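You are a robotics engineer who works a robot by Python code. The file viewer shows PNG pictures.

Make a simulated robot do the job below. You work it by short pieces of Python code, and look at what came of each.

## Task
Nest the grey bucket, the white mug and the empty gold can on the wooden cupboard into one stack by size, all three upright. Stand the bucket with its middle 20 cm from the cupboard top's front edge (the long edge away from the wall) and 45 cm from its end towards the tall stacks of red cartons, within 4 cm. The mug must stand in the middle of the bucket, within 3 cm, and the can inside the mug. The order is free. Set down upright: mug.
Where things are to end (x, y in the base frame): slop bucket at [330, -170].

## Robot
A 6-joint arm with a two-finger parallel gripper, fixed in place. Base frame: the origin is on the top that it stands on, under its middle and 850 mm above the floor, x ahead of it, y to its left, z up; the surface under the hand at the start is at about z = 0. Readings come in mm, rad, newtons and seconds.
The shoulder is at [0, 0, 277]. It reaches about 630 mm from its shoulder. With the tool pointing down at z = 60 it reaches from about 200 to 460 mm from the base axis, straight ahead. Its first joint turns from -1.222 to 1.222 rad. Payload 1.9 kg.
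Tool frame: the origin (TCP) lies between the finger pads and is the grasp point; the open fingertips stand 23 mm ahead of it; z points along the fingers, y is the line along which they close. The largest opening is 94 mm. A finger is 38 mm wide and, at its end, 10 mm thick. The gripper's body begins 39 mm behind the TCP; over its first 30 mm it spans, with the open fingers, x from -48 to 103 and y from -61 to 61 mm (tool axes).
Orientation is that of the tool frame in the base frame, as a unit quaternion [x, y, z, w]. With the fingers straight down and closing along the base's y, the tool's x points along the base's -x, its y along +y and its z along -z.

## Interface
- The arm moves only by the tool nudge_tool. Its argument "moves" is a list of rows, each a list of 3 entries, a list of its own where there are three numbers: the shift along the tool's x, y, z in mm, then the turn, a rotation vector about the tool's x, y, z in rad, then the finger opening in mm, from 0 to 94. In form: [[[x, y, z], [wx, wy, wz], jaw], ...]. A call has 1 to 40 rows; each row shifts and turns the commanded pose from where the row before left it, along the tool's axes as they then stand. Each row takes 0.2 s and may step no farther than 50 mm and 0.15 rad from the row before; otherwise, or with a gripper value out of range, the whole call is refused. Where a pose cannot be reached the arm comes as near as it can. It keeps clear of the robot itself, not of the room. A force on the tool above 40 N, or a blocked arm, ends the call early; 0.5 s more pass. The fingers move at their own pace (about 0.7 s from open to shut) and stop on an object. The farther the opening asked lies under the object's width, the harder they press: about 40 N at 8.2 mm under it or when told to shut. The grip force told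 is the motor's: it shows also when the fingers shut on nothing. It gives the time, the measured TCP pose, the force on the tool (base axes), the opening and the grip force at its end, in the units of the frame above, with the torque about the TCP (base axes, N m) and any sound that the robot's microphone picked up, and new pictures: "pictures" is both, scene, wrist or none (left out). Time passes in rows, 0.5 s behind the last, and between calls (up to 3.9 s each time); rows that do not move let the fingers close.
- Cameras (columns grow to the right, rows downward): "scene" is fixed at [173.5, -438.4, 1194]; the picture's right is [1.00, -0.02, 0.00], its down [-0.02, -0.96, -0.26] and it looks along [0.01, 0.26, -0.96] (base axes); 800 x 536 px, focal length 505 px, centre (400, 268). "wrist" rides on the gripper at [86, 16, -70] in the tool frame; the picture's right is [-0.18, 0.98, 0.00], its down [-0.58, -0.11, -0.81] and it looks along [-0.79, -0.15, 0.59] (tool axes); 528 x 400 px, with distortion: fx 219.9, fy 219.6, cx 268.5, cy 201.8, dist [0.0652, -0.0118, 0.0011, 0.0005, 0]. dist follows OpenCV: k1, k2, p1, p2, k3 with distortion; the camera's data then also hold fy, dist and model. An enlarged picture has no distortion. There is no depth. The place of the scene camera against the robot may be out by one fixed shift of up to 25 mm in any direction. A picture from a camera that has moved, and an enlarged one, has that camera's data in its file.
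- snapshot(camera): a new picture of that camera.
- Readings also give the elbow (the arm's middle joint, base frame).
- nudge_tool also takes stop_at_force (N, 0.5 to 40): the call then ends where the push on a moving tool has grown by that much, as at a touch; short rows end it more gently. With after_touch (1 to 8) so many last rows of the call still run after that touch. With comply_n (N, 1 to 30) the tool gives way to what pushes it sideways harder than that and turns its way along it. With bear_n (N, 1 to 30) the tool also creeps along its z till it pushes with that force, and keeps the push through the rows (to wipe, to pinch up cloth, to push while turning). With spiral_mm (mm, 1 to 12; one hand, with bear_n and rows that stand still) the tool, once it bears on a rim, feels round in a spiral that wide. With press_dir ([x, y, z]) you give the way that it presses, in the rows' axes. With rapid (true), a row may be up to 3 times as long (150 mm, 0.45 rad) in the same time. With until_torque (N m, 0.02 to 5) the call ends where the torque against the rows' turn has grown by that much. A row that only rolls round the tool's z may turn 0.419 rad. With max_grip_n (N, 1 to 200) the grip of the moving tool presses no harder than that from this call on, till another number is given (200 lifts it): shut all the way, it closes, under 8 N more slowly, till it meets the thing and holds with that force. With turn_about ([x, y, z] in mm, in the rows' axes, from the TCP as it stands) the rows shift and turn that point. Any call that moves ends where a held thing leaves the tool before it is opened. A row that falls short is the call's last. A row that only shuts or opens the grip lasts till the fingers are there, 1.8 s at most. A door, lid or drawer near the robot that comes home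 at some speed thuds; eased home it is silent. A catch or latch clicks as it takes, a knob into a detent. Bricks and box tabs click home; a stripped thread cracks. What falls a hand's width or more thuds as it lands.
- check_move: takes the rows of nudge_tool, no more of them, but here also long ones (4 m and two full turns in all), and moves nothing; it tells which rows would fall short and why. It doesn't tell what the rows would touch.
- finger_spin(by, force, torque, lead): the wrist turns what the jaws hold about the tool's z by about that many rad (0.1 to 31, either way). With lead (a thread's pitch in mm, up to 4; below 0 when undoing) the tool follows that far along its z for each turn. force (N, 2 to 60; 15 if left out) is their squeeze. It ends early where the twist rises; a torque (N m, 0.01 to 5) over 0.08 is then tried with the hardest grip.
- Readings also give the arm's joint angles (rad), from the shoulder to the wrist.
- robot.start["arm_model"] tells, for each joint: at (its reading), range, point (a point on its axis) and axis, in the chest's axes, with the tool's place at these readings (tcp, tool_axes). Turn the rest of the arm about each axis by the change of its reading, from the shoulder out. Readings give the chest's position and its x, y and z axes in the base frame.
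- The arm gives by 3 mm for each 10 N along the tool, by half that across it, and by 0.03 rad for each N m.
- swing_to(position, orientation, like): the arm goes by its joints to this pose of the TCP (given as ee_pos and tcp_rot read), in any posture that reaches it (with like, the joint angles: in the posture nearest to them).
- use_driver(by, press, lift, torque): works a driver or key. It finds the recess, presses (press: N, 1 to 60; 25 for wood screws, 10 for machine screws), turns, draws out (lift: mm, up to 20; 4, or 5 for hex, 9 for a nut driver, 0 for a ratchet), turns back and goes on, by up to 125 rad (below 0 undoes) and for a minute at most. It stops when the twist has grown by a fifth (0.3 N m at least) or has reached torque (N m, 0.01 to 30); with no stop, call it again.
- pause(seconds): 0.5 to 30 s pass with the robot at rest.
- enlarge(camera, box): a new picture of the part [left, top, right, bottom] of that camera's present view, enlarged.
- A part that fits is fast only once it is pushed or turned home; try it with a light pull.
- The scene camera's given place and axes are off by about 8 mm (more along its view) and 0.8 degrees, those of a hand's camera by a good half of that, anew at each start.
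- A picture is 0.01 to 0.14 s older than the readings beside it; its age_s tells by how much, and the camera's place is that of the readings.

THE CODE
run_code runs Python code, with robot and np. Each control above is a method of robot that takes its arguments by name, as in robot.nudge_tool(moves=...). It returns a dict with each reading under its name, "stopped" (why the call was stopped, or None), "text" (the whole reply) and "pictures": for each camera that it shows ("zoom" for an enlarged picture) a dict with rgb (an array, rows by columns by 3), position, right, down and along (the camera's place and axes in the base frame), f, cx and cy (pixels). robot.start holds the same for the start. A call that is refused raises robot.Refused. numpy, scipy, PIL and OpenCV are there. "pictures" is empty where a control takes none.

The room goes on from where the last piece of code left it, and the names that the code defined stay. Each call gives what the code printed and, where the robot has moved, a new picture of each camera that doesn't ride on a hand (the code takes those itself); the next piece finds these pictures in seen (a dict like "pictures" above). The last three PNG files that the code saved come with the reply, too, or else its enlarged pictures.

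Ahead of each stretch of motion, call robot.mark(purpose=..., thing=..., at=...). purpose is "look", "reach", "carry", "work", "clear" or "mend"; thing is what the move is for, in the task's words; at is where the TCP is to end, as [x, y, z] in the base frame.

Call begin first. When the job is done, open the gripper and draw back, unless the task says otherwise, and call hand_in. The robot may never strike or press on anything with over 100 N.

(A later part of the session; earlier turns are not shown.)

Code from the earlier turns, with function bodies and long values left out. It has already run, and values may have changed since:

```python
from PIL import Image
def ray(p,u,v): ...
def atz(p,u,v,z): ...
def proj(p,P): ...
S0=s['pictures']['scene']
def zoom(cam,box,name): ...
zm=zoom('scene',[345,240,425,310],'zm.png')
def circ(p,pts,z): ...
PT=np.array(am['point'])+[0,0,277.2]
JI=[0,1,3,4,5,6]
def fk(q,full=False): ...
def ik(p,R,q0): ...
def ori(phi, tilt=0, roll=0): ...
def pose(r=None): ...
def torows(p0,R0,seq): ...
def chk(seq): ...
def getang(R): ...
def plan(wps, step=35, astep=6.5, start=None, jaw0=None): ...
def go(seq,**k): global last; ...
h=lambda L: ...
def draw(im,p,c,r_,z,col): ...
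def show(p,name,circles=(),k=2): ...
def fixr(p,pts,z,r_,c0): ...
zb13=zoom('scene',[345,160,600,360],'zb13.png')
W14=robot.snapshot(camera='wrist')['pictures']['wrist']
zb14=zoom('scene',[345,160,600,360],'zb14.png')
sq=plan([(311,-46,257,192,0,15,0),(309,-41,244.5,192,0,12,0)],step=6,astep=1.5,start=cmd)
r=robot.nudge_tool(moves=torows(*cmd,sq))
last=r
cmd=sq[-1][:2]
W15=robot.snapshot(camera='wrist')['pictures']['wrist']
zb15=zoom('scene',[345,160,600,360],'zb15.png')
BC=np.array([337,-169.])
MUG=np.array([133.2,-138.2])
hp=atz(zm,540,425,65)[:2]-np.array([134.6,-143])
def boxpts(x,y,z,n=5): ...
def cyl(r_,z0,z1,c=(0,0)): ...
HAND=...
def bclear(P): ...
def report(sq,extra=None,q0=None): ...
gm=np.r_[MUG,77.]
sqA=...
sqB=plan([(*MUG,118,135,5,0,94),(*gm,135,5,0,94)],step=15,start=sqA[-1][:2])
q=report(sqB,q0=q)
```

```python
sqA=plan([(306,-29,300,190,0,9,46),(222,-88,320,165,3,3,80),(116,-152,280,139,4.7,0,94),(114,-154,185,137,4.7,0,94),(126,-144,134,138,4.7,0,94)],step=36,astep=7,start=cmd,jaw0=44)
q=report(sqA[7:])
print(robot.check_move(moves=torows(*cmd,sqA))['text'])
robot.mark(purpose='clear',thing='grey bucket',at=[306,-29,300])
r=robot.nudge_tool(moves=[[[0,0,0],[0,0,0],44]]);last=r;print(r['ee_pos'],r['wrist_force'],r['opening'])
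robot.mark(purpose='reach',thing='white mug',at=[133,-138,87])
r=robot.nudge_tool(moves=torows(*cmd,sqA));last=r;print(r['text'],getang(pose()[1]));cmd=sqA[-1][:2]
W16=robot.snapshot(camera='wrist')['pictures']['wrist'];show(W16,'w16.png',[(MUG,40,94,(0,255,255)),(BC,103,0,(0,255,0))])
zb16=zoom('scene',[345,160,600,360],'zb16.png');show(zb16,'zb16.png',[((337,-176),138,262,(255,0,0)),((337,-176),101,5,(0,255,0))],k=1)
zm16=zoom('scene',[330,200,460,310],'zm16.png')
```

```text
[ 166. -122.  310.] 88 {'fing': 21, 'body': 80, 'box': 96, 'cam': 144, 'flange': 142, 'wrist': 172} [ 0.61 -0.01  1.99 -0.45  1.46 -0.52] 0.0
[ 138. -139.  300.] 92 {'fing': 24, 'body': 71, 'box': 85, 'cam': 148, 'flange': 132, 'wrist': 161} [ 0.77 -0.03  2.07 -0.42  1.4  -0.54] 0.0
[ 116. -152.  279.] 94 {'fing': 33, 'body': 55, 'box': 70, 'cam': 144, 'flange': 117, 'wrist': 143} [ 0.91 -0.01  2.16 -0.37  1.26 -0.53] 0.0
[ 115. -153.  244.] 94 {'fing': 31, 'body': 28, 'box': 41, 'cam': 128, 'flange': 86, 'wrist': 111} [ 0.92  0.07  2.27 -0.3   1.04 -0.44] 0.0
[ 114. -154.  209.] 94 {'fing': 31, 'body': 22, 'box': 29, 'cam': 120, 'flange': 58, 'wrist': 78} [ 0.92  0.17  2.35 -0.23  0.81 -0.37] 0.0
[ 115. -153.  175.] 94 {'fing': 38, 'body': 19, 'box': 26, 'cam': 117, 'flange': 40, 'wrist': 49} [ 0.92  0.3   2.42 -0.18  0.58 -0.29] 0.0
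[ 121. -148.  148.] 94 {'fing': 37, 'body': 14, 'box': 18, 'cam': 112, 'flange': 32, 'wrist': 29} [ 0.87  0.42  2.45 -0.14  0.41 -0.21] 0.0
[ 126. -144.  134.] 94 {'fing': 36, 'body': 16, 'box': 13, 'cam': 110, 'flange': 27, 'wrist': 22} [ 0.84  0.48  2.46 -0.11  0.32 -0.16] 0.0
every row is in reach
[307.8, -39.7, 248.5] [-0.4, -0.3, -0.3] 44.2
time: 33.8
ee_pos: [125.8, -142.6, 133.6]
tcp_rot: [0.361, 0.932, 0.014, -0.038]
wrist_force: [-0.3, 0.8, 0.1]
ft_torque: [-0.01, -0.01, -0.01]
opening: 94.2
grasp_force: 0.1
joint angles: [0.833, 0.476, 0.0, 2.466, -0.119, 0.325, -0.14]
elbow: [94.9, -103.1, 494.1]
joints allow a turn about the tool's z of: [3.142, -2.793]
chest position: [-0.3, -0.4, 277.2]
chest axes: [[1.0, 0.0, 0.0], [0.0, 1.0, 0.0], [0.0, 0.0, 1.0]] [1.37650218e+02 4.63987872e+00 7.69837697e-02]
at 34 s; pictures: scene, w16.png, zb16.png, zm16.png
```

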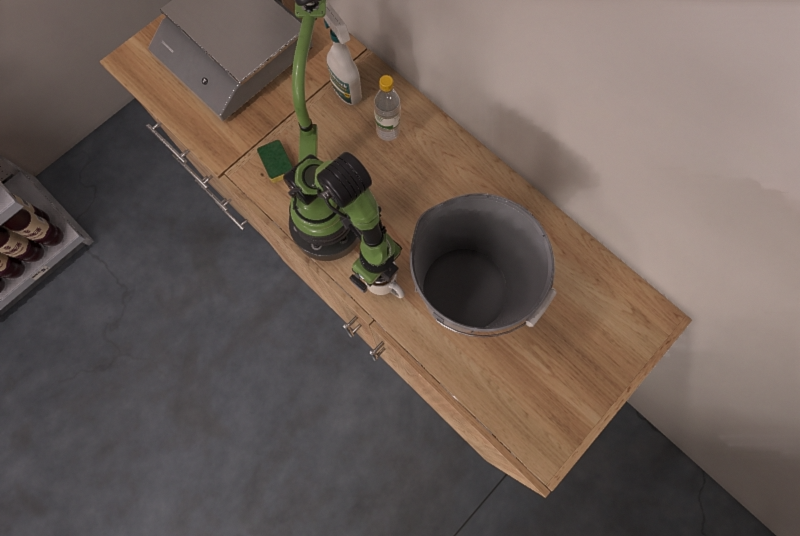

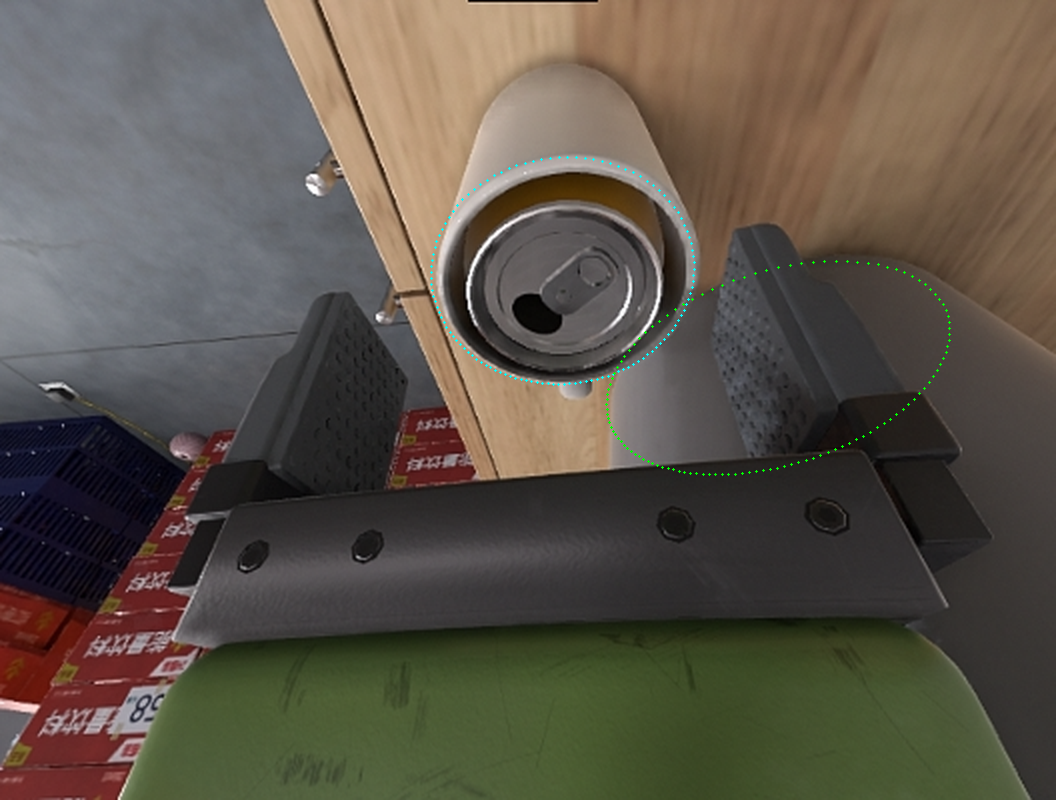

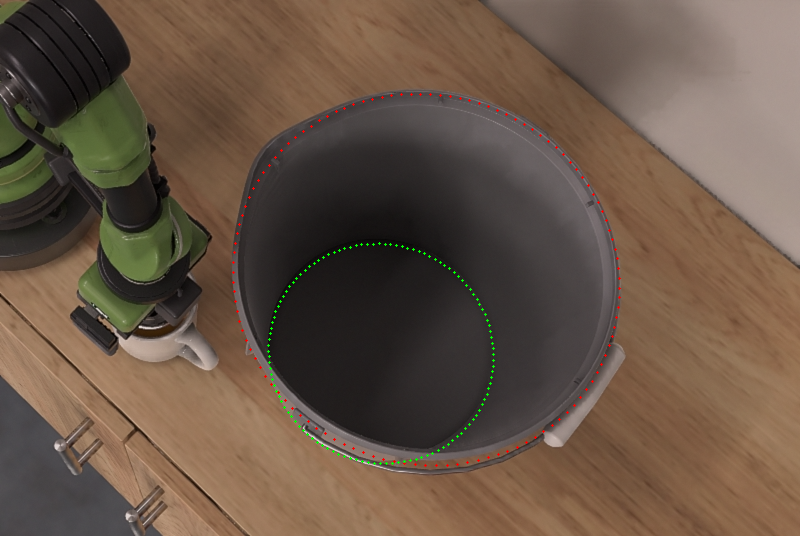

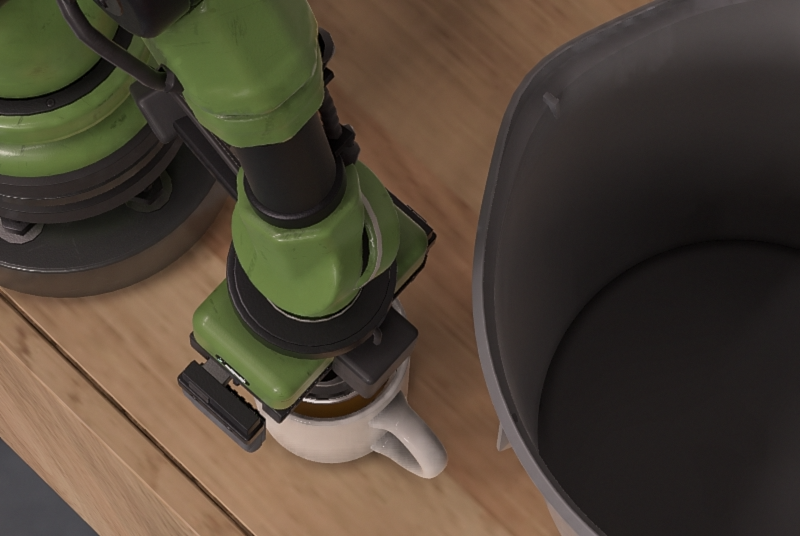

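```python
sqB=plan([(133,-139,120,138,4.8,0,94),(133.6,-139.3,84,138,5,0,94)],step=13,start=cmd)
r=robot.nudge_tool(moves=torows(*cmd,sqB),pictures='wrist');last=r;print(r['text'],getang(pose()[1]));cmd=sqB[-1][:2]
show(r['pictures']['wrist'],'w17.png',[(MUG,40,94,(0,255,255))])
zm17=zoom('scene',[330,200,460,310],'zm17.png')
```

```text
time: 35.6
ee_pos: [132.9, -137.4, 84.3]
tcp_rot: [0.361, 0.932, 0.014, -0.038]
wrist_force: [-0.9, -0.3, -1.4]
ft_torque: [-0.01, 0.03, 0.01]
opening: 94.2
grasp_force: 0.1
joint angles: [0.799, 0.719, 0.0, 2.459, -0.159, 0.054, 0.072]
elbow: [128.3, -136.6, 456.3]
joints allow a turn about the tool's z of: [3.142, -3.316]
chest position: [-0.3, -0.4, 277.2]
chest axes: [[1.0, 0.0, 0.0], [0.0, 1.0, 0.0], [0.0, 0.0, 1.0]] [1.37650218e+02 4.63987872e+00 7.69837697e-02]
at 36 s; pictures: scene, w17.png, zm17.png
```

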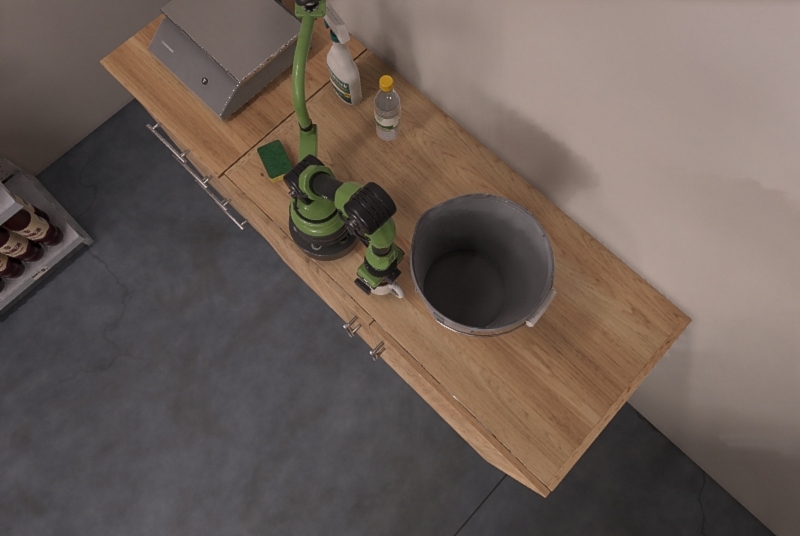

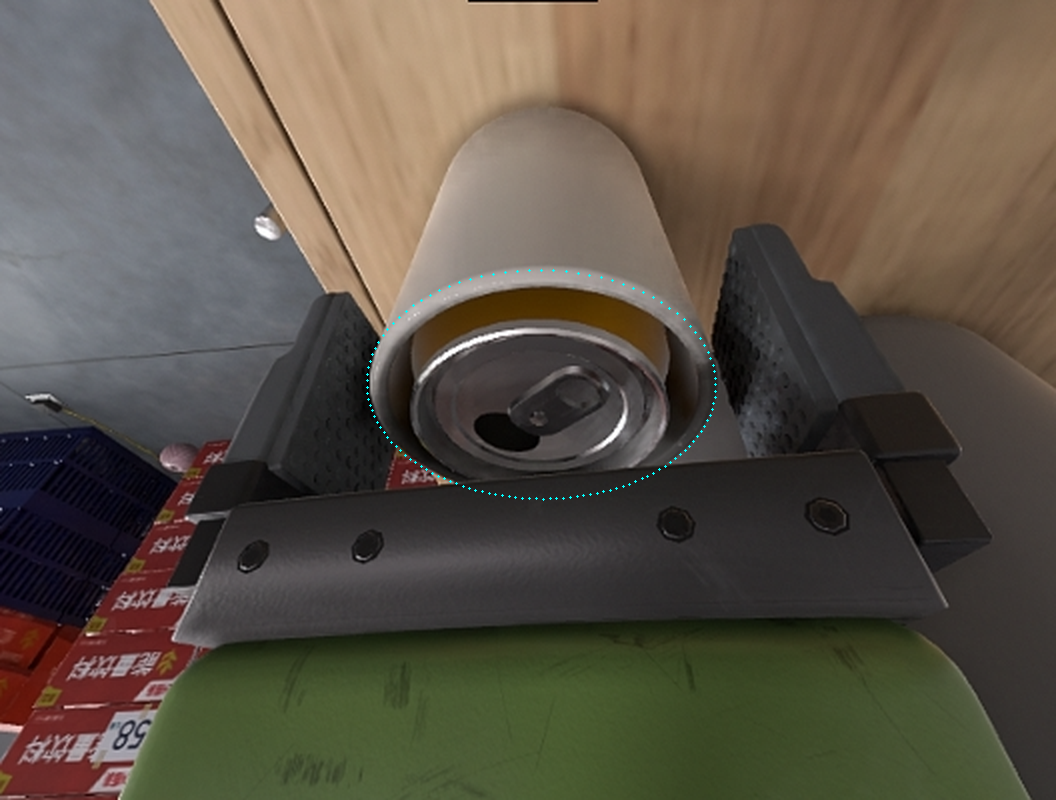

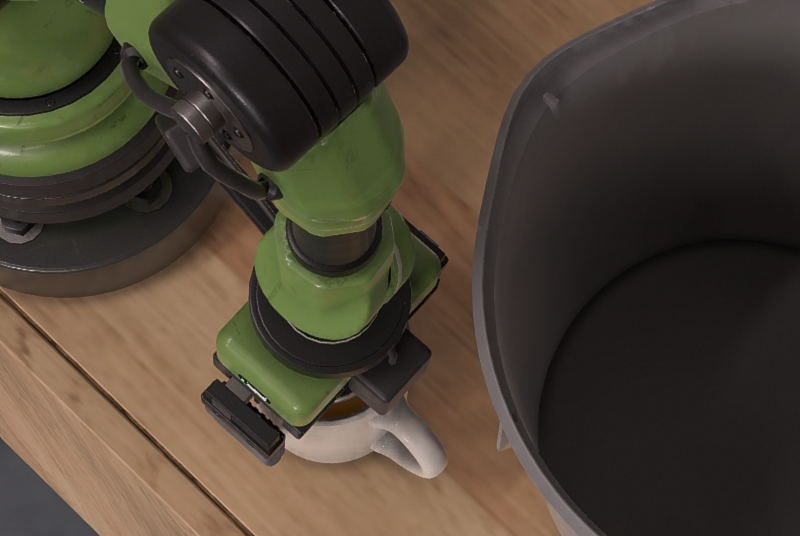

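```python
r=robot.nudge_tool(moves=[[[0,0,0],[0,0,0],0]],max_grip_n=32,pictures='wrist');last=r;print(r['text'])
W18=r['pictures']['wrist'];show(W18,'w18.png',[(MUG,40,94,(0,255,255))])
pm,Rm=pose();BC=np.array([336,-168.])
hd=np.array([np.cos(np.radians(-46)),np.sin(np.radians(-46))])
MP=np.r_[cyl(41,0,96,MUG),cyl(9,18,85,MUG+67*hd)];held=(MP-pm)@Rm
mug_top_t=Rm.T@(np.r_[MUG,94]-pm);mug_bot_t=Rm.T@(np.r_[MUG,0]-pm)
sqC=plan([(131,-142,108,138,5,0,0),(116,-155,185,137,5,0,0),(120,-158,325,138,5,0,0),(165,-162,378,142,5,0,0),(255,-167,374,149,5,0,0),(331,-171,318,154,5,0,0),(341,-172,235,155,5,0,0)],step=34,start=cmd)
q=report(sqC,extra=held)
sqD=plan([(341,-172,90,155,5,0,0)],step=25,start=sqC[-1][:2]);q=report(sqD,extra=held,q0=q)
print(robot.check_move(moves=torows(*cmd,sqC+sqD))['text'])
fr=fk(q,True);el=fr[3][0]@PT[3]+fr[3][1];f4=fr[3][0]@PT[4]+fr[3][1];wr=fr[4][0]@PT[5]+fr[4][1]
print(el,f4,wr,bclear(np.linspace(el,wr,30)),bclear(np.linspace([0,0,277],el,30)))
```

```text
time: 36.3
ee_pos: [132.4, -137.6, 84.7]
tcp_rot: [0.361, 0.932, 0.014, -0.038]
wrist_force: [-1.1, -0.7, 0.9]
mean force: [-0.32, -0.37, 0.46]
ft_torque: [-0.02, 0.03, 0.0]
opening: 78.2
grasp_force: 30.1
joint angles: [0.799, 0.716, 0.0, 2.459, -0.155, 0.056, 0.066]
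elbow: [134.8, -134.3, 455.7]
joints allow a turn about the tool's z of: [3.142, -3.316]
chest position: [-0.3, -0.4, 277.2]
chest axes: [[1.0, 0.0, 0.0], [0.0, 1.0, 0.0], [0.0, 0.0, 1.0]]
[ 132. -141.  102.] 0 {'fing': 34, 'body': 14, 'box': 13, 'cam': 110, 'flange': 26, 'wrist': 13, 'held': 31} [ 0.81  0.64  2.45 -0.09  0.16 -0.07] 0.0
[ 125. -147.  134.] 0 {'fing': 34, 'body': 14, 'box': 13, 'cam': 108, 'flange': 26, 'wrist': 21, 'held': 34} [ 0.85  0.49  2.45 -0.12  0.34 -0.17] 0.0
[ 118. -153.  166.] 0 {'fing': 35, 'body': 14, 'box': 22, 'cam': 112, 'flange': 35, 'wrist': 39, 'held': 39} [ 0.9   0.35  2.42 -0.17  0.54 -0.26] 0.0
[ 116. -155.  199.] 0 {'fing': 29, 'body': 17, 'box': 25, 'cam': 115, 'flange': 48, 'wrist': 67, 'held': 37} [ 0.92  0.22  2.36 -0.22  0.75 -0.34] 0.0
[ 116. -156.  232.] 0 {'fing': 26, 'body': 19, 'box': 31, 'cam': 120, 'flange': 74, 'wrist': 98, 'held': 31} [ 0.92  0.12  2.28 -0.28  0.97 -0.41] 0.0
[ 117. -157.  265.] 0 {'fing': 28, 'body': 41, 'box': 56, 'cam': 132, 'flange': 103, 'wrist': 129, 'held': 26} [ 0.92  0.04  2.18 -0.34  1.19 -0.49] 0.0
[ 118. -157.  298.] 0 {'fing': 30, 'body': 71, 'box': 86, 'cam': 151, 'flange': 134, 'wrist': 161, 'held': 25} [ 0.91 -0.02  2.06 -0.41  1.4  -0.56] 0.0
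[ 121. -158.  331.] 0 {'fing': 49, 'body': 103, 'box': 118, 'cam': 173, 'flange': 166, 'wrist': 194, 'held': 22} [ 0.9  -0.04  1.92 -0.5   1.61 -0.65] 0.0
[ 137. -160.  360.] 0 {'fing': 71, 'body': 130, 'box': 145, 'cam': 188, 'flange': 192, 'wrist': 220, 'held': 20} [ 0.85 -0.01  1.75 -0.58  1.8  -0.71] 0.0
[ 164. -162.  378.] 0 {'fing': 87, 'body': 149, 'box': 162, 'cam': 193, 'flange': 208, 'wrist': 238, 'held': 27} [ 0.77  0.07  1.57 -0.64  1.95 -0.74] 0.0
[ 197. -164.  377.] 0 {'fing': 87, 'body': 148, 'box': 164, 'cam': 183, 'flange': 209, 'wrist': 238, 'held': 27} [ 0.69  0.17  1.44 -0.66  1.98 -0.72] 0.0
[ 230. -166.  376.] 0 {'fing': 85, 'body': 147, 'box': 167, 'cam': 176, 'flange': 210, 'wrist': 239, 'held': 25} [ 0.62  0.28  1.29 -0.69  2.04 -0.73] 0.0
[ 263. -167.  373.] 0 {'fing': 86, 'body': 148, 'box': 174, 'cam': 173, 'flange': 212, 'wrist': 240, 'held': 33} [ 0.57  0.41  1.1  -0.73  2.12 -0.76] 0.0
[ 293. -169.  359.] 0 {'fing': 81, 'body': 139, 'box': 172, 'cam': 162, 'flange': 206, 'wrist': 234, 'held': 55} [ 0.52  0.54  0.96 -0.75  2.15 -0.77] 0.0
[ 319. -170.  338.] 0 {'fing': 78, 'body': 127, 'box': 152, 'cam': 143, 'flange': 195, 'wrist': 219, 'held': 74} [ 0.49  0.65  0.86 -0.74  2.13 -0.76] 0.0
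[ 333. -171.  309.] 0 {'fing': 72, 'body': 104, 'box': 123, 'cam': 118, 'flange': 168, 'wrist': 190, 'held': 56} [ 0.47  0.71  0.89 -0.66  2.   -0.68] 0.0
[ 339. -172.  276.] 0 {'fing': 66, 'body': 81, 'box': 98, 'cam': 89, 'flange': 139, 'wrist': 159, 'held': 47} [ 0.47  0.73  1.   -0.57  1.8  -0.59] 0.0
[ 341. -172.  250.] 0 {'fing': 63, 'body': 68, 'box': 82, 'cam': 67, 'flange': 119, 'wrist': 136, 'held': 42} [ 0.47  0.76  1.09 -0.5   1.66 -0.53] 0.0
[ 341. -172.  235.] 0 {'fing': 61, 'body': 65, 'box': 76, 'cam': 56, 'flange': 109, 'wrist': 124, 'held': 39} [ 0.47  0.77  1.13 -0.47  1.58 -0.5 ] 0.0
[ 341. -172.  221.] 0 {'fing': 59, 'body': 62, 'box': 74, 'cam': 47, 'flange': 101, 'wrist': 114, 'held': 38} [ 0.47  0.79  1.17 -0.44  1.51 -0.47] 0.0
[ 341. -172.  196.] 0 {'fing': 56, 'body': 58, 'box': 69, 'cam': 40, 'flange': 91, 'wrist': 97, 'held': 35} [ 0.47  0.82  1.23 -0.4   1.39 -0.42] 0.0
[ 341. -172.  171.] 0 {'fing': 53, 'body': 55, 'box': 66, 'cam': 31, 'flange': 86, 'wrist': 85, 'held': 31} [ 0.47  0.87  1.27 -0.36  1.29 -0.39] 0.0
[ 341. -172.  146.] 0 {'fing': 50, 'body': 52, 'box': 62, 'cam': 25, 'flange': 81, 'wrist': 79, 'held': 28} [ 0.47  0.92  1.29 -0.33  1.19 -0.36] 0.0
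[ 341. -172.  121.] 0 {'fing': 46, 'body': 49, 'box': 59, 'cam': 20, 'flange': 78, 'wrist': 74, 'held': 25} [ 0.47  0.98  1.3  -0.3   1.11 -0.33] 0.0
[ 341. -172.  101.] 0 {'fing': 44, 'body': 46, 'box': 57, 'cam': 17, 'flange': 75, 'wrist': 71, 'held': 22} [ 0.47  1.03  1.3  -0.28  1.05 -0.31] 0.0
[ 341. -172.   90.] 0 {'fing': 42, 'body': 45, 'box': 55, 'cam': 16, 'flange': 74, 'wrist': 70, 'held': 21} [ 0.47  1.06  1.3  -0.28  1.02 -0.3 ] 0.0
every row is in reach
[ 211.15059884 -106.19324174  382.53147687] [ 267.44041218 -134.49398897  353.8446398 ] [ 354.1290791  -178.05551703  256.37408886] 94.1411612096434 105.00294667116404
at 36 s; pictures: scene, w18.png
```

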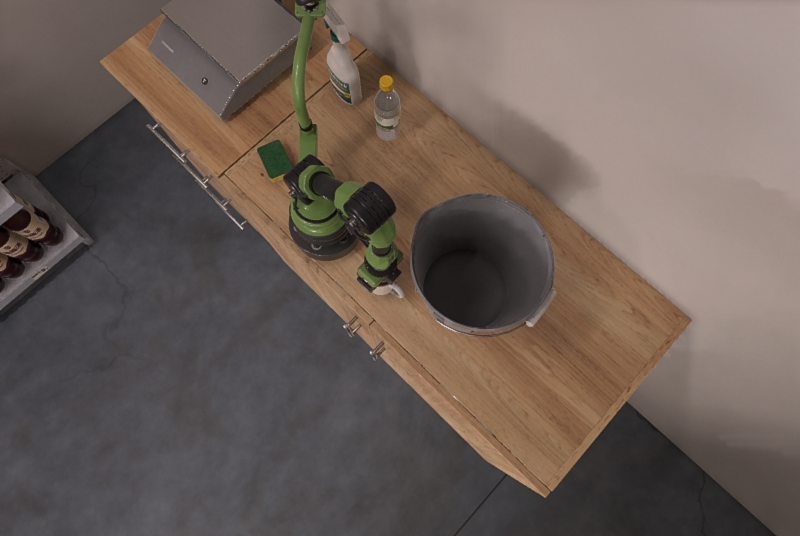

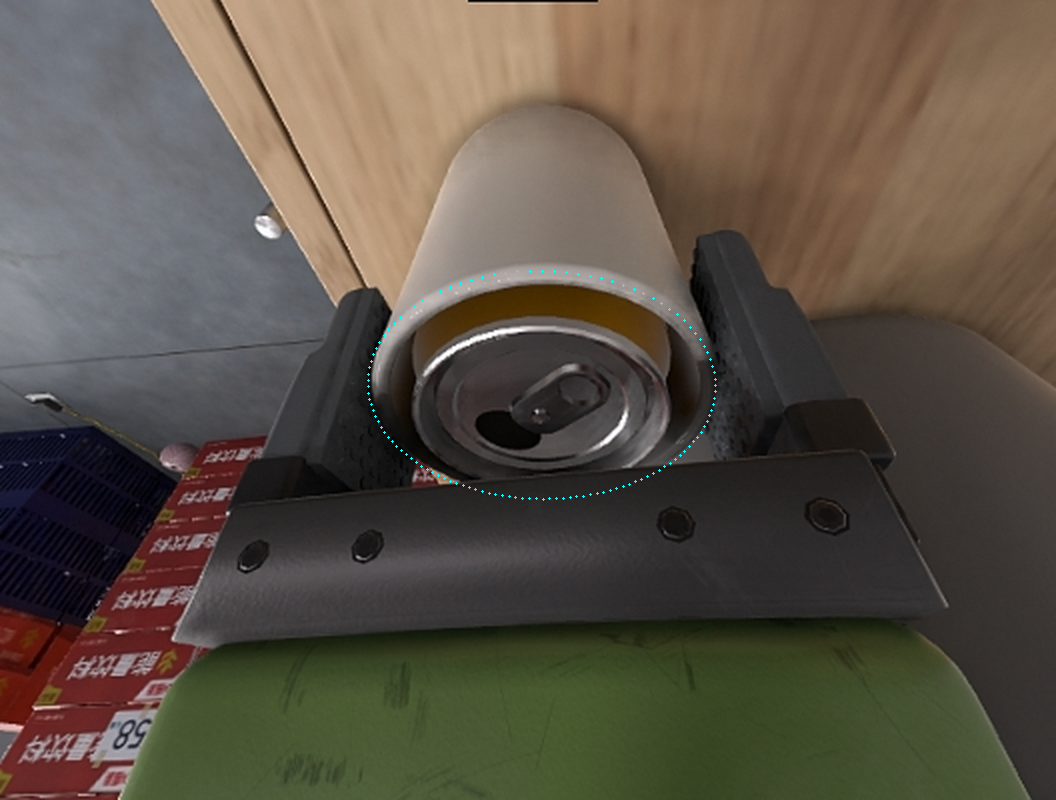

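```python
robot.mark(purpose='carry',thing='white mug',at=[340,-171,89])
r=robot.nudge_tool(moves=torows(*cmd,sqC));last=r;print(r['text'],getang(pose()[1]));cmd=sqC[-1][:2]
p,R=pose();mt=p+R@mug_top_t;mbb=p+R@mug_bot_t;print(mt,mbb)
W19=robot.snapshot(camera='wrist')['pictures']['wrist'];show(W19,'w19.png',[(mt,40,mt[2],(0,255,255)),(mbb,38,mbb[2]+4,(255,0,255)),(BC,101,5,(0,255,0)),(BC,139,263,(255,0,0))])
zb19=zoom('scene',[345,160,600,360],'zb19.png');show(zb19,'zb19.png',[((336,-173),138,262,(255,0,0))],k=1)
```

```text
time: 40.7
ee_pos: [339.5, -169.5, 235.6]
tcp_rot: [0.217, 0.975, 0.007, -0.043]
wrist_force: [-0.2, -1.0, -2.2]
ft_torque: [0.0, 0.03, -0.02]
opening: 78.0
grasp_force: 29.9
joint angles: [0.463, 0.764, 0.0, 1.147, -0.469, 1.573, -0.487]
elbow: [176.7, -86.6, 443.6]
joints allow a turn about the tool's z of: [3.491, -2.443]
chest position: [-0.3, -0.4, 277.2]
chest axes: [[1.0, 0.0, 0.0], [0.0, 1.0, 0.0], [0.0, 0.0, 1.0]] [154.89249767   4.98654087   0.28837057]
[ 340.50743509 -169.82852227  244.89339269] [ 339.84581729 -169.90022694  150.89574846]
at 41 s; pictures: scene, w19.png, zb19.png
```

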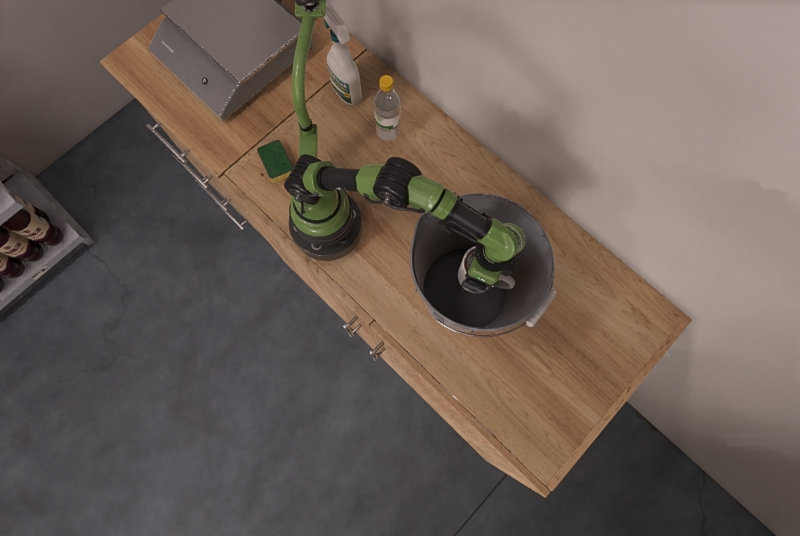

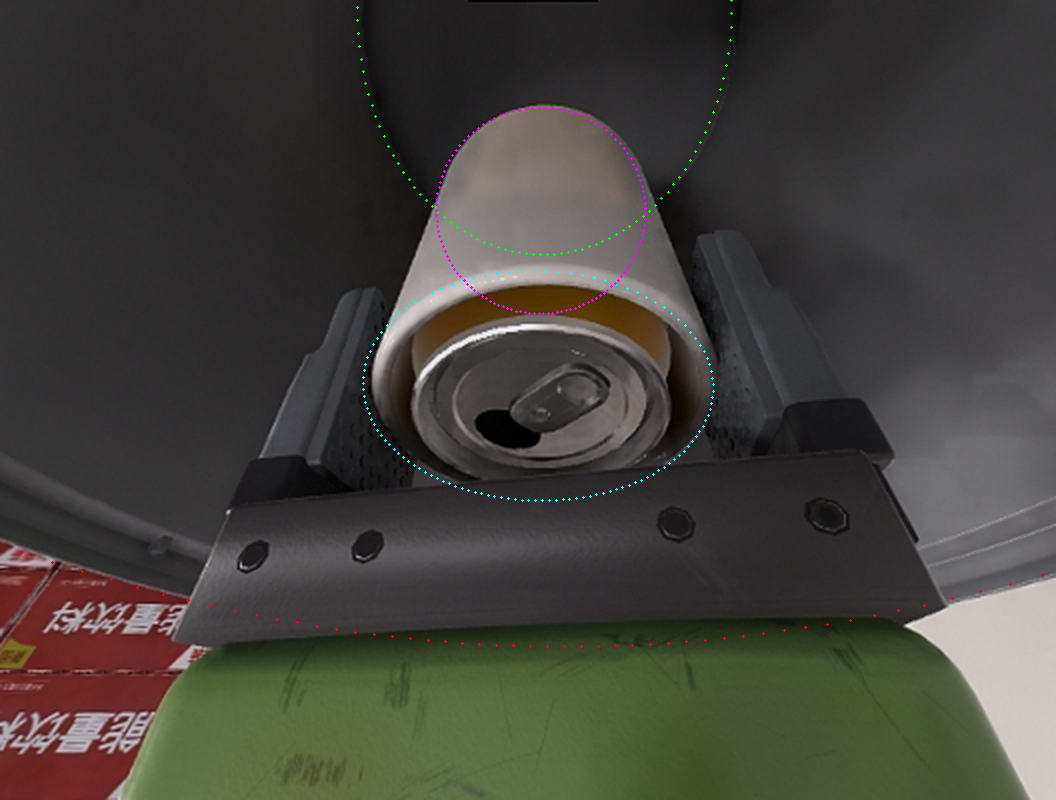

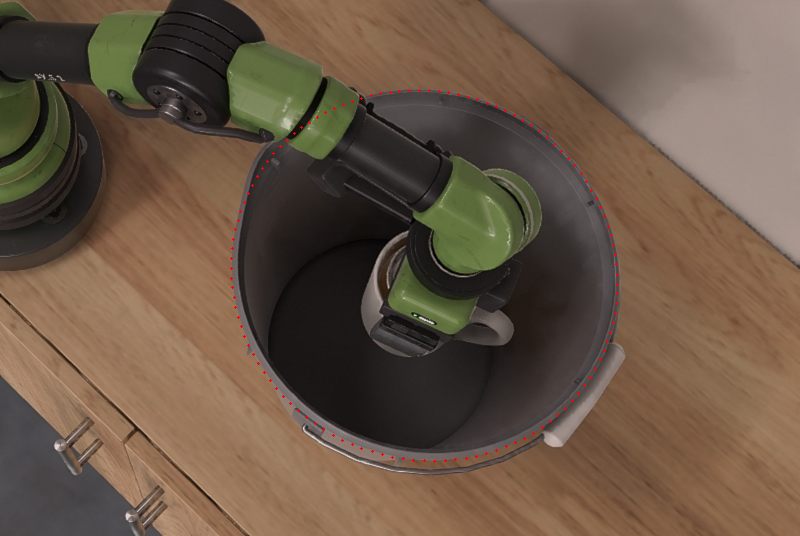

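```python
sqD=plan([(341,-171.5,102,155,4.8,0,0)],step=27,start=cmd)
r=robot.nudge_tool(moves=torows(*cmd,sqD));last=r;print(r['text']);cmd=sqD[-1][:2]
if r['stopped'] is None and r['wrist_force'][2]<-1 and np.linalg.norm(r['wrist_force'][:2])<2:
    dn=cmd[1].T@np.array([0,0,-1.])
    r=robot.nudge_tool(moves=[[(dn*2.2).tolist(),[0,0,0],0]]*9,stop_at_force=3);last=r;print(r['text'])
p,R=pose();mt=p+R@mug_top_t;mbb=p+R@mug_bot_t;print(mt,mbb)
W20=robot.snapshot(camera='wrist')['pictures']['wrist'];show(W20,'w20.png',[(mt,40,mt[2],(0,255,255)),(mbb,38,mbb[2]+4,(255,0,255)),(BC,101,5,(0,255,0))])
zb20=zoom('scene',[345,160,600,360],'zb20.png');show(zb20,'zb20.png',[((336,-173),138,262,(255,0,0))],k=1)
```

```text
time: 42.7
ee_pos: [339.4, -170.9, 104.4]
tcp_rot: [0.217, 0.975, 0.008, -0.04]
wrist_force: [0.0, 0.3, -3.6]
ft_torque: [-0.03, 0.0, 0.0]
opening: 78.0
grasp_force: 29.9
joint angles: [0.466, 1.011, 0.0, 1.328, -0.279, 1.033, -0.302]
elbow: [207.8, -103.4, 393.7]
joints allow a turn about the tool's z of: [3.316, -2.618]
chest position: [-0.3, -0.4, 277.2]
chest axes: [[1.0, 0.0, 0.0], [0.0, 1.0, 0.0], [0.0, 0.0, 1.0]]
time: 45.0
ee_pos: [339.8, -170.2, 89.5]
tcp_rot: [0.217, 0.975, 0.009, -0.04]
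wrist_force: [0.1, -0.3, -3.5]
ft_torque: [0.0, 0.0, 0.01]
opening: 78.0
grasp_force: 30.3
joint angles: [0.463, 1.047, 0.0, 1.323, -0.267, 0.993, -0.286]
elbow: [210.8, -106.0, 387.3]
joints allow a turn about the tool's z of: [3.142, -2.618]
chest position: [-0.3, -0.4, 277.2]
chest axes: [[1.0, 0.0, 0.0], [0.0, 1.0, 0.0], [0.0, 0.0, 1.0]]
stopped in row 9: the force on the tool changed by as much as was asked; the commanded pose now lies on the row's line, as far along as the tool got
[ 340.74487863 -170.55289504   98.7990682 ] [ 340.71507299 -170.38019406    4.79923158]
at 45 s; pictures: scene, w20.png, zb20.png
```

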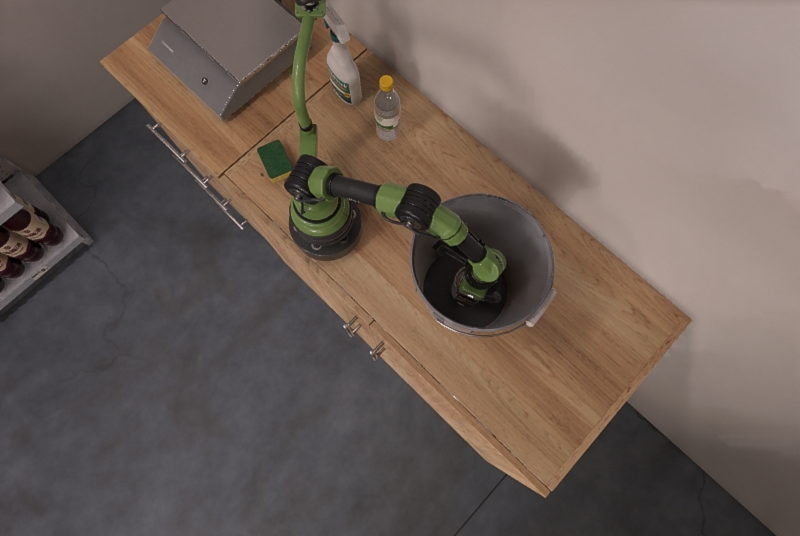

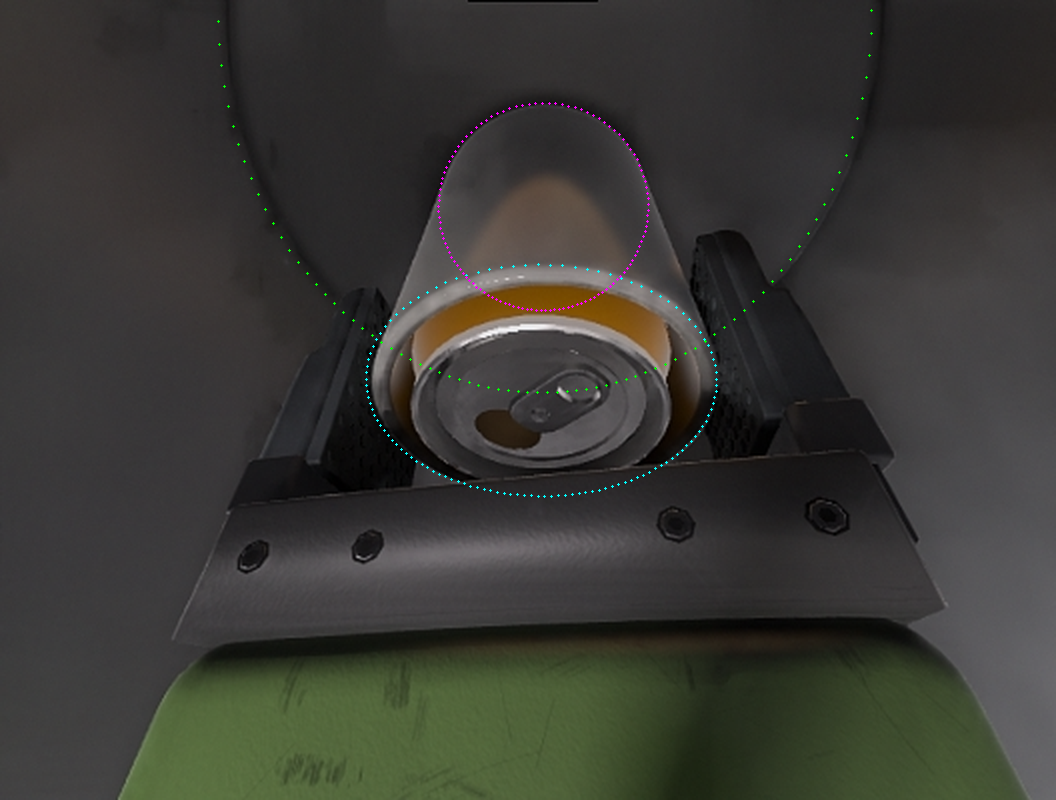

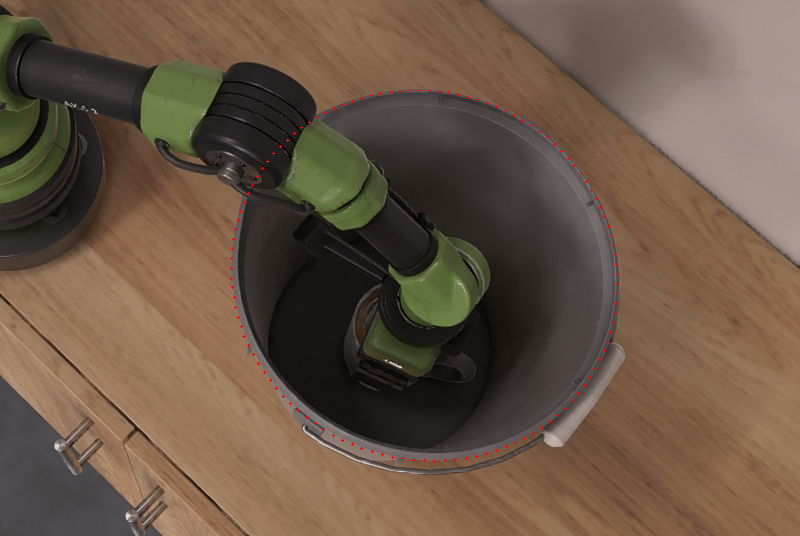

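```python
r=robot.nudge_tool(moves=[[(dn*1.5).tolist(),[0,0,0],0],[(dn*1.0).tolist(),[0,0,0],0]]);last=r;print(r['ee_pos'],r['wrist_force'])
if r['wrist_force'][2]>-2:
    robot.mark(purpose='clear',thing='white mug',at=[250,-60,365])
    r=robot.nudge_tool(moves=[[[0,0,0],[0,0,0],94]],pictures='wrist');last=r;print(r['text'])
    show(r['pictures']['wrist'],'w21.png',[(mt,40,97,(0,255,255)),(BC,101,5,(0,255,0))])
    p,R=pose()
    sqE=plan([(p[0],p[1],135,155,4.8,0,94),(338,-168,255,155,4.8,0,94),(312,-135,335,159,3,0,94),(250,-60,365,168,0,0,94)],step=36)
    report(sqE);print(chk(sqE))
    if r['opening']>90 and np.linalg.norm(r['wrist_force'])<2.5:
        r=go(sqE,pictures='wrist');W22=r['pictures']['wrist'];show(W22,'w22.png')
        zb22=zoom('scene',[390,180,580,350],'zb22.png')
```

```text
[340.4, -171.3, 89.6] [1.4, 1.1, 4.4]
time: 46.6
ee_pos: [340.4, -171.4, 89.7]
tcp_rot: [0.217, 0.975, 0.009, -0.04]
wrist_force: [-0.7, -0.6, 0.2]
mean force: [0.0, 0.13, -0.84]
ft_torque: [0.01, -0.04, -0.02]
opening: 94.0
grasp_force: 0.0
joint angles: [0.464, 1.047, 0.0, 1.325, -0.267, 0.991, -0.288]
elbow: [213.3, -107.0, 388.1]
joints allow a turn about the tool's z of: [3.142, -2.618]
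chest position: [-0.3, -0.4, 277.2]
chest axes: [[1.0, 0.0, 0.0], [0.0, 1.0, 0.0], [0.0, 0.0, 1.0]]
[ 340. -171.  108.] 94 {'fing': 45, 'body': 48, 'box': 58, 'cam': 17, 'flange': 77, 'wrist': 74} [ 0.47  1.    1.32 -0.29  1.05 -0.31] 0.0
[ 340. -171.  142.] 94 {'fing': 50, 'body': 52, 'box': 63, 'cam': 23, 'flange': 81, 'wrist': 80} [ 0.47  0.92  1.31 -0.32  1.17 -0.35] 0.0
[ 340. -171.  175.] 94 {'fing': 54, 'body': 57, 'box': 67, 'cam': 31, 'flange': 88, 'wrist': 88} [ 0.46  0.85  1.28 -0.36  1.29 -0.39] 0.0
[ 340. -170.  208.] 94 {'fing': 59, 'body': 62, 'box': 73, 'cam': 39, 'flange': 98, 'wrist': 107} [ 0.46  0.79  1.23 -0.41  1.43 -0.44] 0.0
[ 339. -169.  242.] 94 {'fing': 64, 'body': 69, 'box': 82, 'cam': 58, 'flange': 117, 'wrist': 132} [ 0.46  0.75  1.15 -0.47  1.58 -0.49] 0.0
[ 336. -165.  275.] 94 {'fing': 66, 'body': 82, 'box': 101, 'cam': 84, 'flange': 142, 'wrist': 161} [ 0.46  0.7   1.08 -0.54  1.74 -0.56] 0.0
[ 327. -154.  305.] 94 {'fing': 62, 'body': 99, 'box': 127, 'cam': 109, 'flange': 167, 'wrist': 191} [ 0.44  0.62  1.07 -0.58  1.84 -0.61] 0.0
[ 315. -138.  332.] 94 {'fing': 61, 'body': 114, 'box': 150, 'cam': 131, 'flange': 181, 'wrist': 208} [ 0.41  0.52  1.12 -0.61  1.89 -0.64] 0.0
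[ 297. -116.  349.] 94 {'fing': 63, 'body': 124, 'box': 156, 'cam': 146, 'flange': 189, 'wrist': 217} [ 0.37  0.39  1.25 -0.6   1.87 -0.64] 0.0
[277. -92. 360.] 94 {'fing': 71, 'body': 133, 'box': 155, 'cam': 156, 'flange': 195, 'wrist': 224} [ 0.32  0.27  1.39 -0.57  1.82 -0.62] 0.0
[260. -72. 364.] 94 {'fing': 75, 'body': 137, 'box': 154, 'cam': 163, 'flange': 198, 'wrist': 228} [ 0.27  0.17  1.5  -0.56  1.78 -0.59] 0.0
[250. -60. 365.] 94 {'fing': 77, 'body': 138, 'box': 154, 'cam': 167, 'flange': 199, 'wrist': 229} [ 0.24  0.11  1.57 -0.54  1.76 -0.57] 0.0
every row is in reach
time: 49.6
ee_pos: [249.7, -57.7, 361.6]
tcp_rot: [0.106, 0.994, -0.003, -0.001]
wrist_force: [-0.1, 0.7, 0.2]
ft_torque: [0.01, -0.01, 0.0]
opening: 94.0
grasp_force: 0.1
joint angles: [0.222, 0.112, 0.0, 1.588, -0.538, 1.733, -0.543]
elbow: [52.0, -14.3, 530.1]
joints allow a turn about the tool's z of: [3.491, -2.443]
chest position: [-0.3, -0.4, 277.2]
chest axes: [[1.0, 0.0, 0.0], [0.0, 1.0, 0.0], [0.0, 0.0, 1.0]]
angles [1.678e+02 1.000e-01 4.000e-01] aim [250. -60. 365.]
at 50 s; pictures: scene, w21.png, w22.png, zb22.png
```

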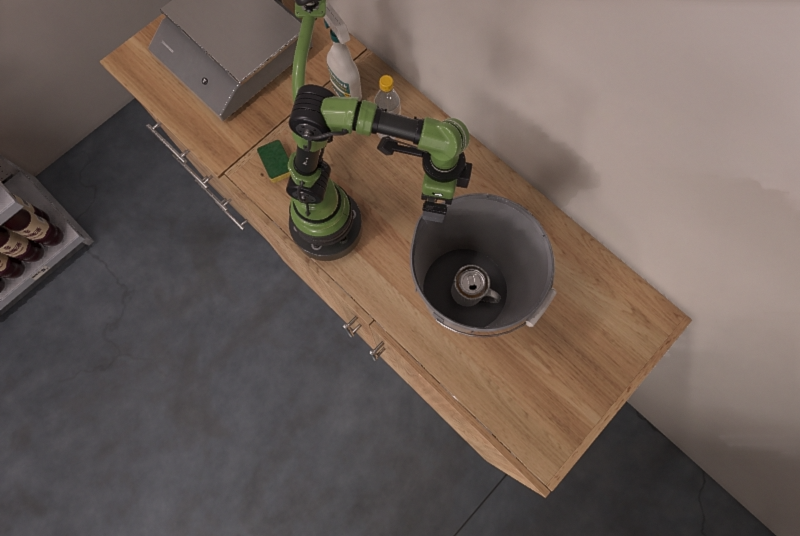

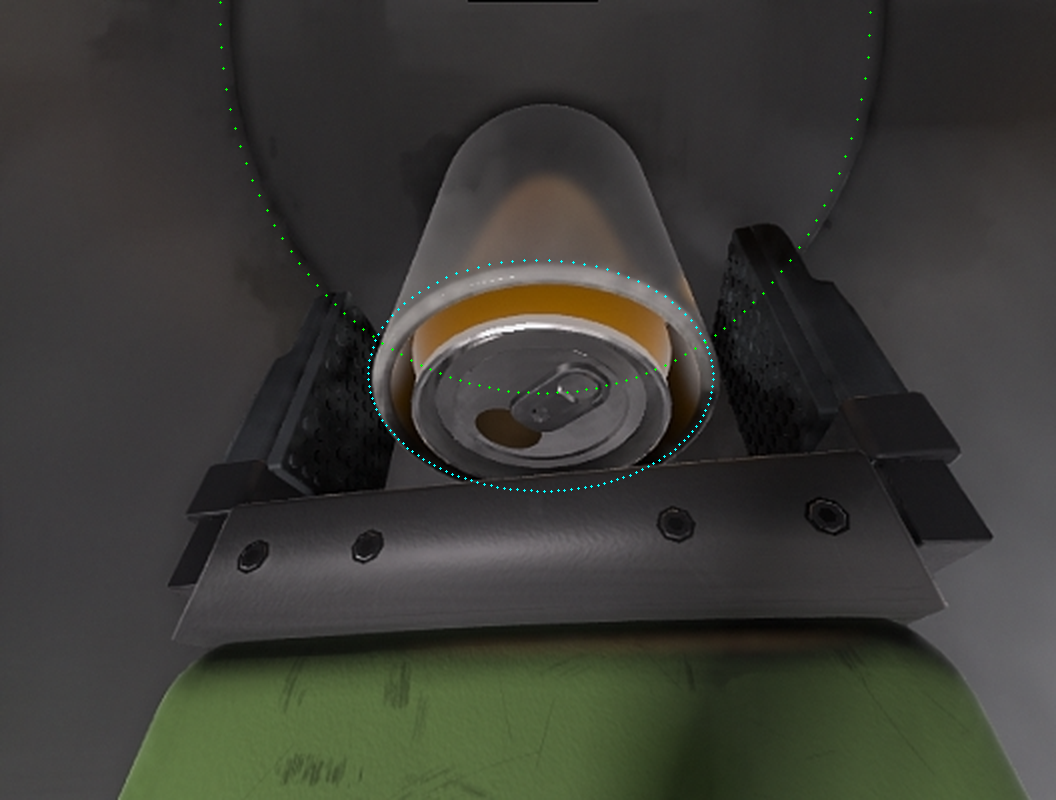

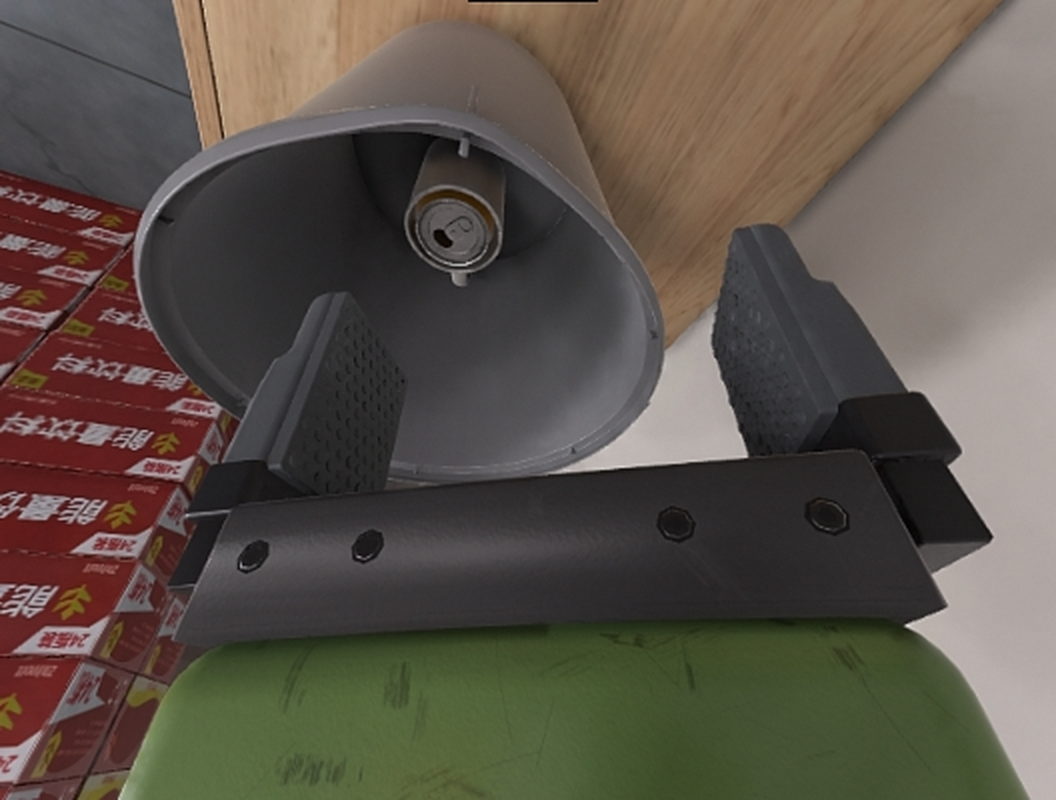

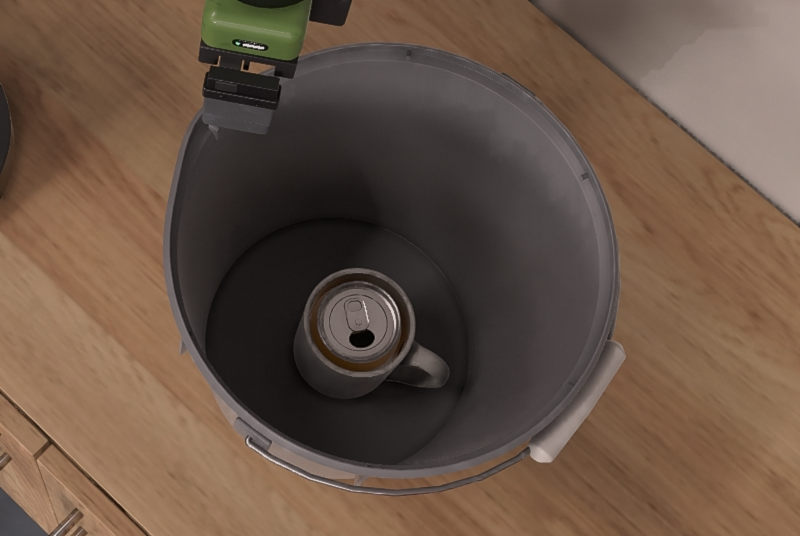

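```python
bf=circ(zb22,[(206,330),(225,275),(270,233),(335,218),(400,235),(448,280),(467,345),(455,405),(420,450)],5)
br=circ(zb22,[(380,42),(470,59),(550,112),(602,190),(619,270),(595,365),(480,463),(390,478),(300,453),(200,365),(164,260)],263)
mg=circ(zb22,[(360,267),(304,322),(416,322),(360,377),(321,283),(399,283),(320,361),(400,361)],99)
print(bf,br,mg,'mug off',np.linalg.norm(mg[:2]-bf[:2]))
A=atz(S0,551,491,0)[:2];F=atz(S0,226,175,0)[:2];E=atz(S0,691,320,0)[:2]
d=lambda P,a,b:abs((b-a)[0]*(P-a)[1]-(b-a)[1]*(P-a)[0])/np.linalg.norm(b-a)
print('from front',d(bf[:2],A,F),'from end',d(bf[:2],A,E))
Sn=robot.snapshot(camera='scene')['pictures']['scene']
Image.fromarray(np.hstack([S0['rgb'][:220,100:450],Sn['rgb'][:220,100:450]])).resize((1400,440)).save('cmp.png')
```

```text
[ 336.4 -170.9  100.6    0.6] [ 337.6 -172.6  137.5    0.6] [ 340.9 -176.8   39.8    0.6] mug off 7.420242583635663
from front 203.8680516788676 from end 438.4488996186662
at 50 s; pictures: cmp.png
```

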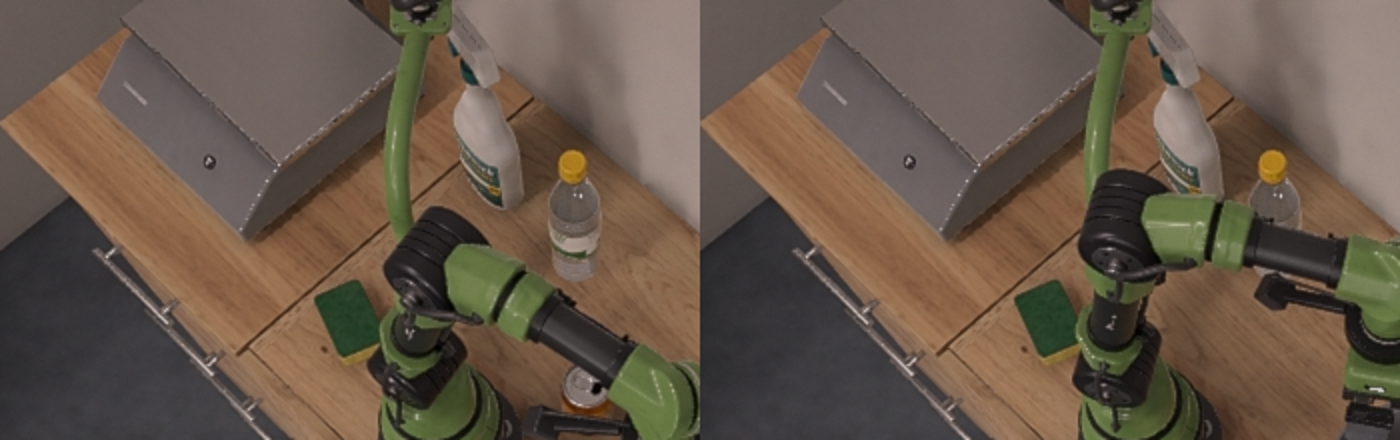

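Request:
hand_in()

```text
Handed in.
```

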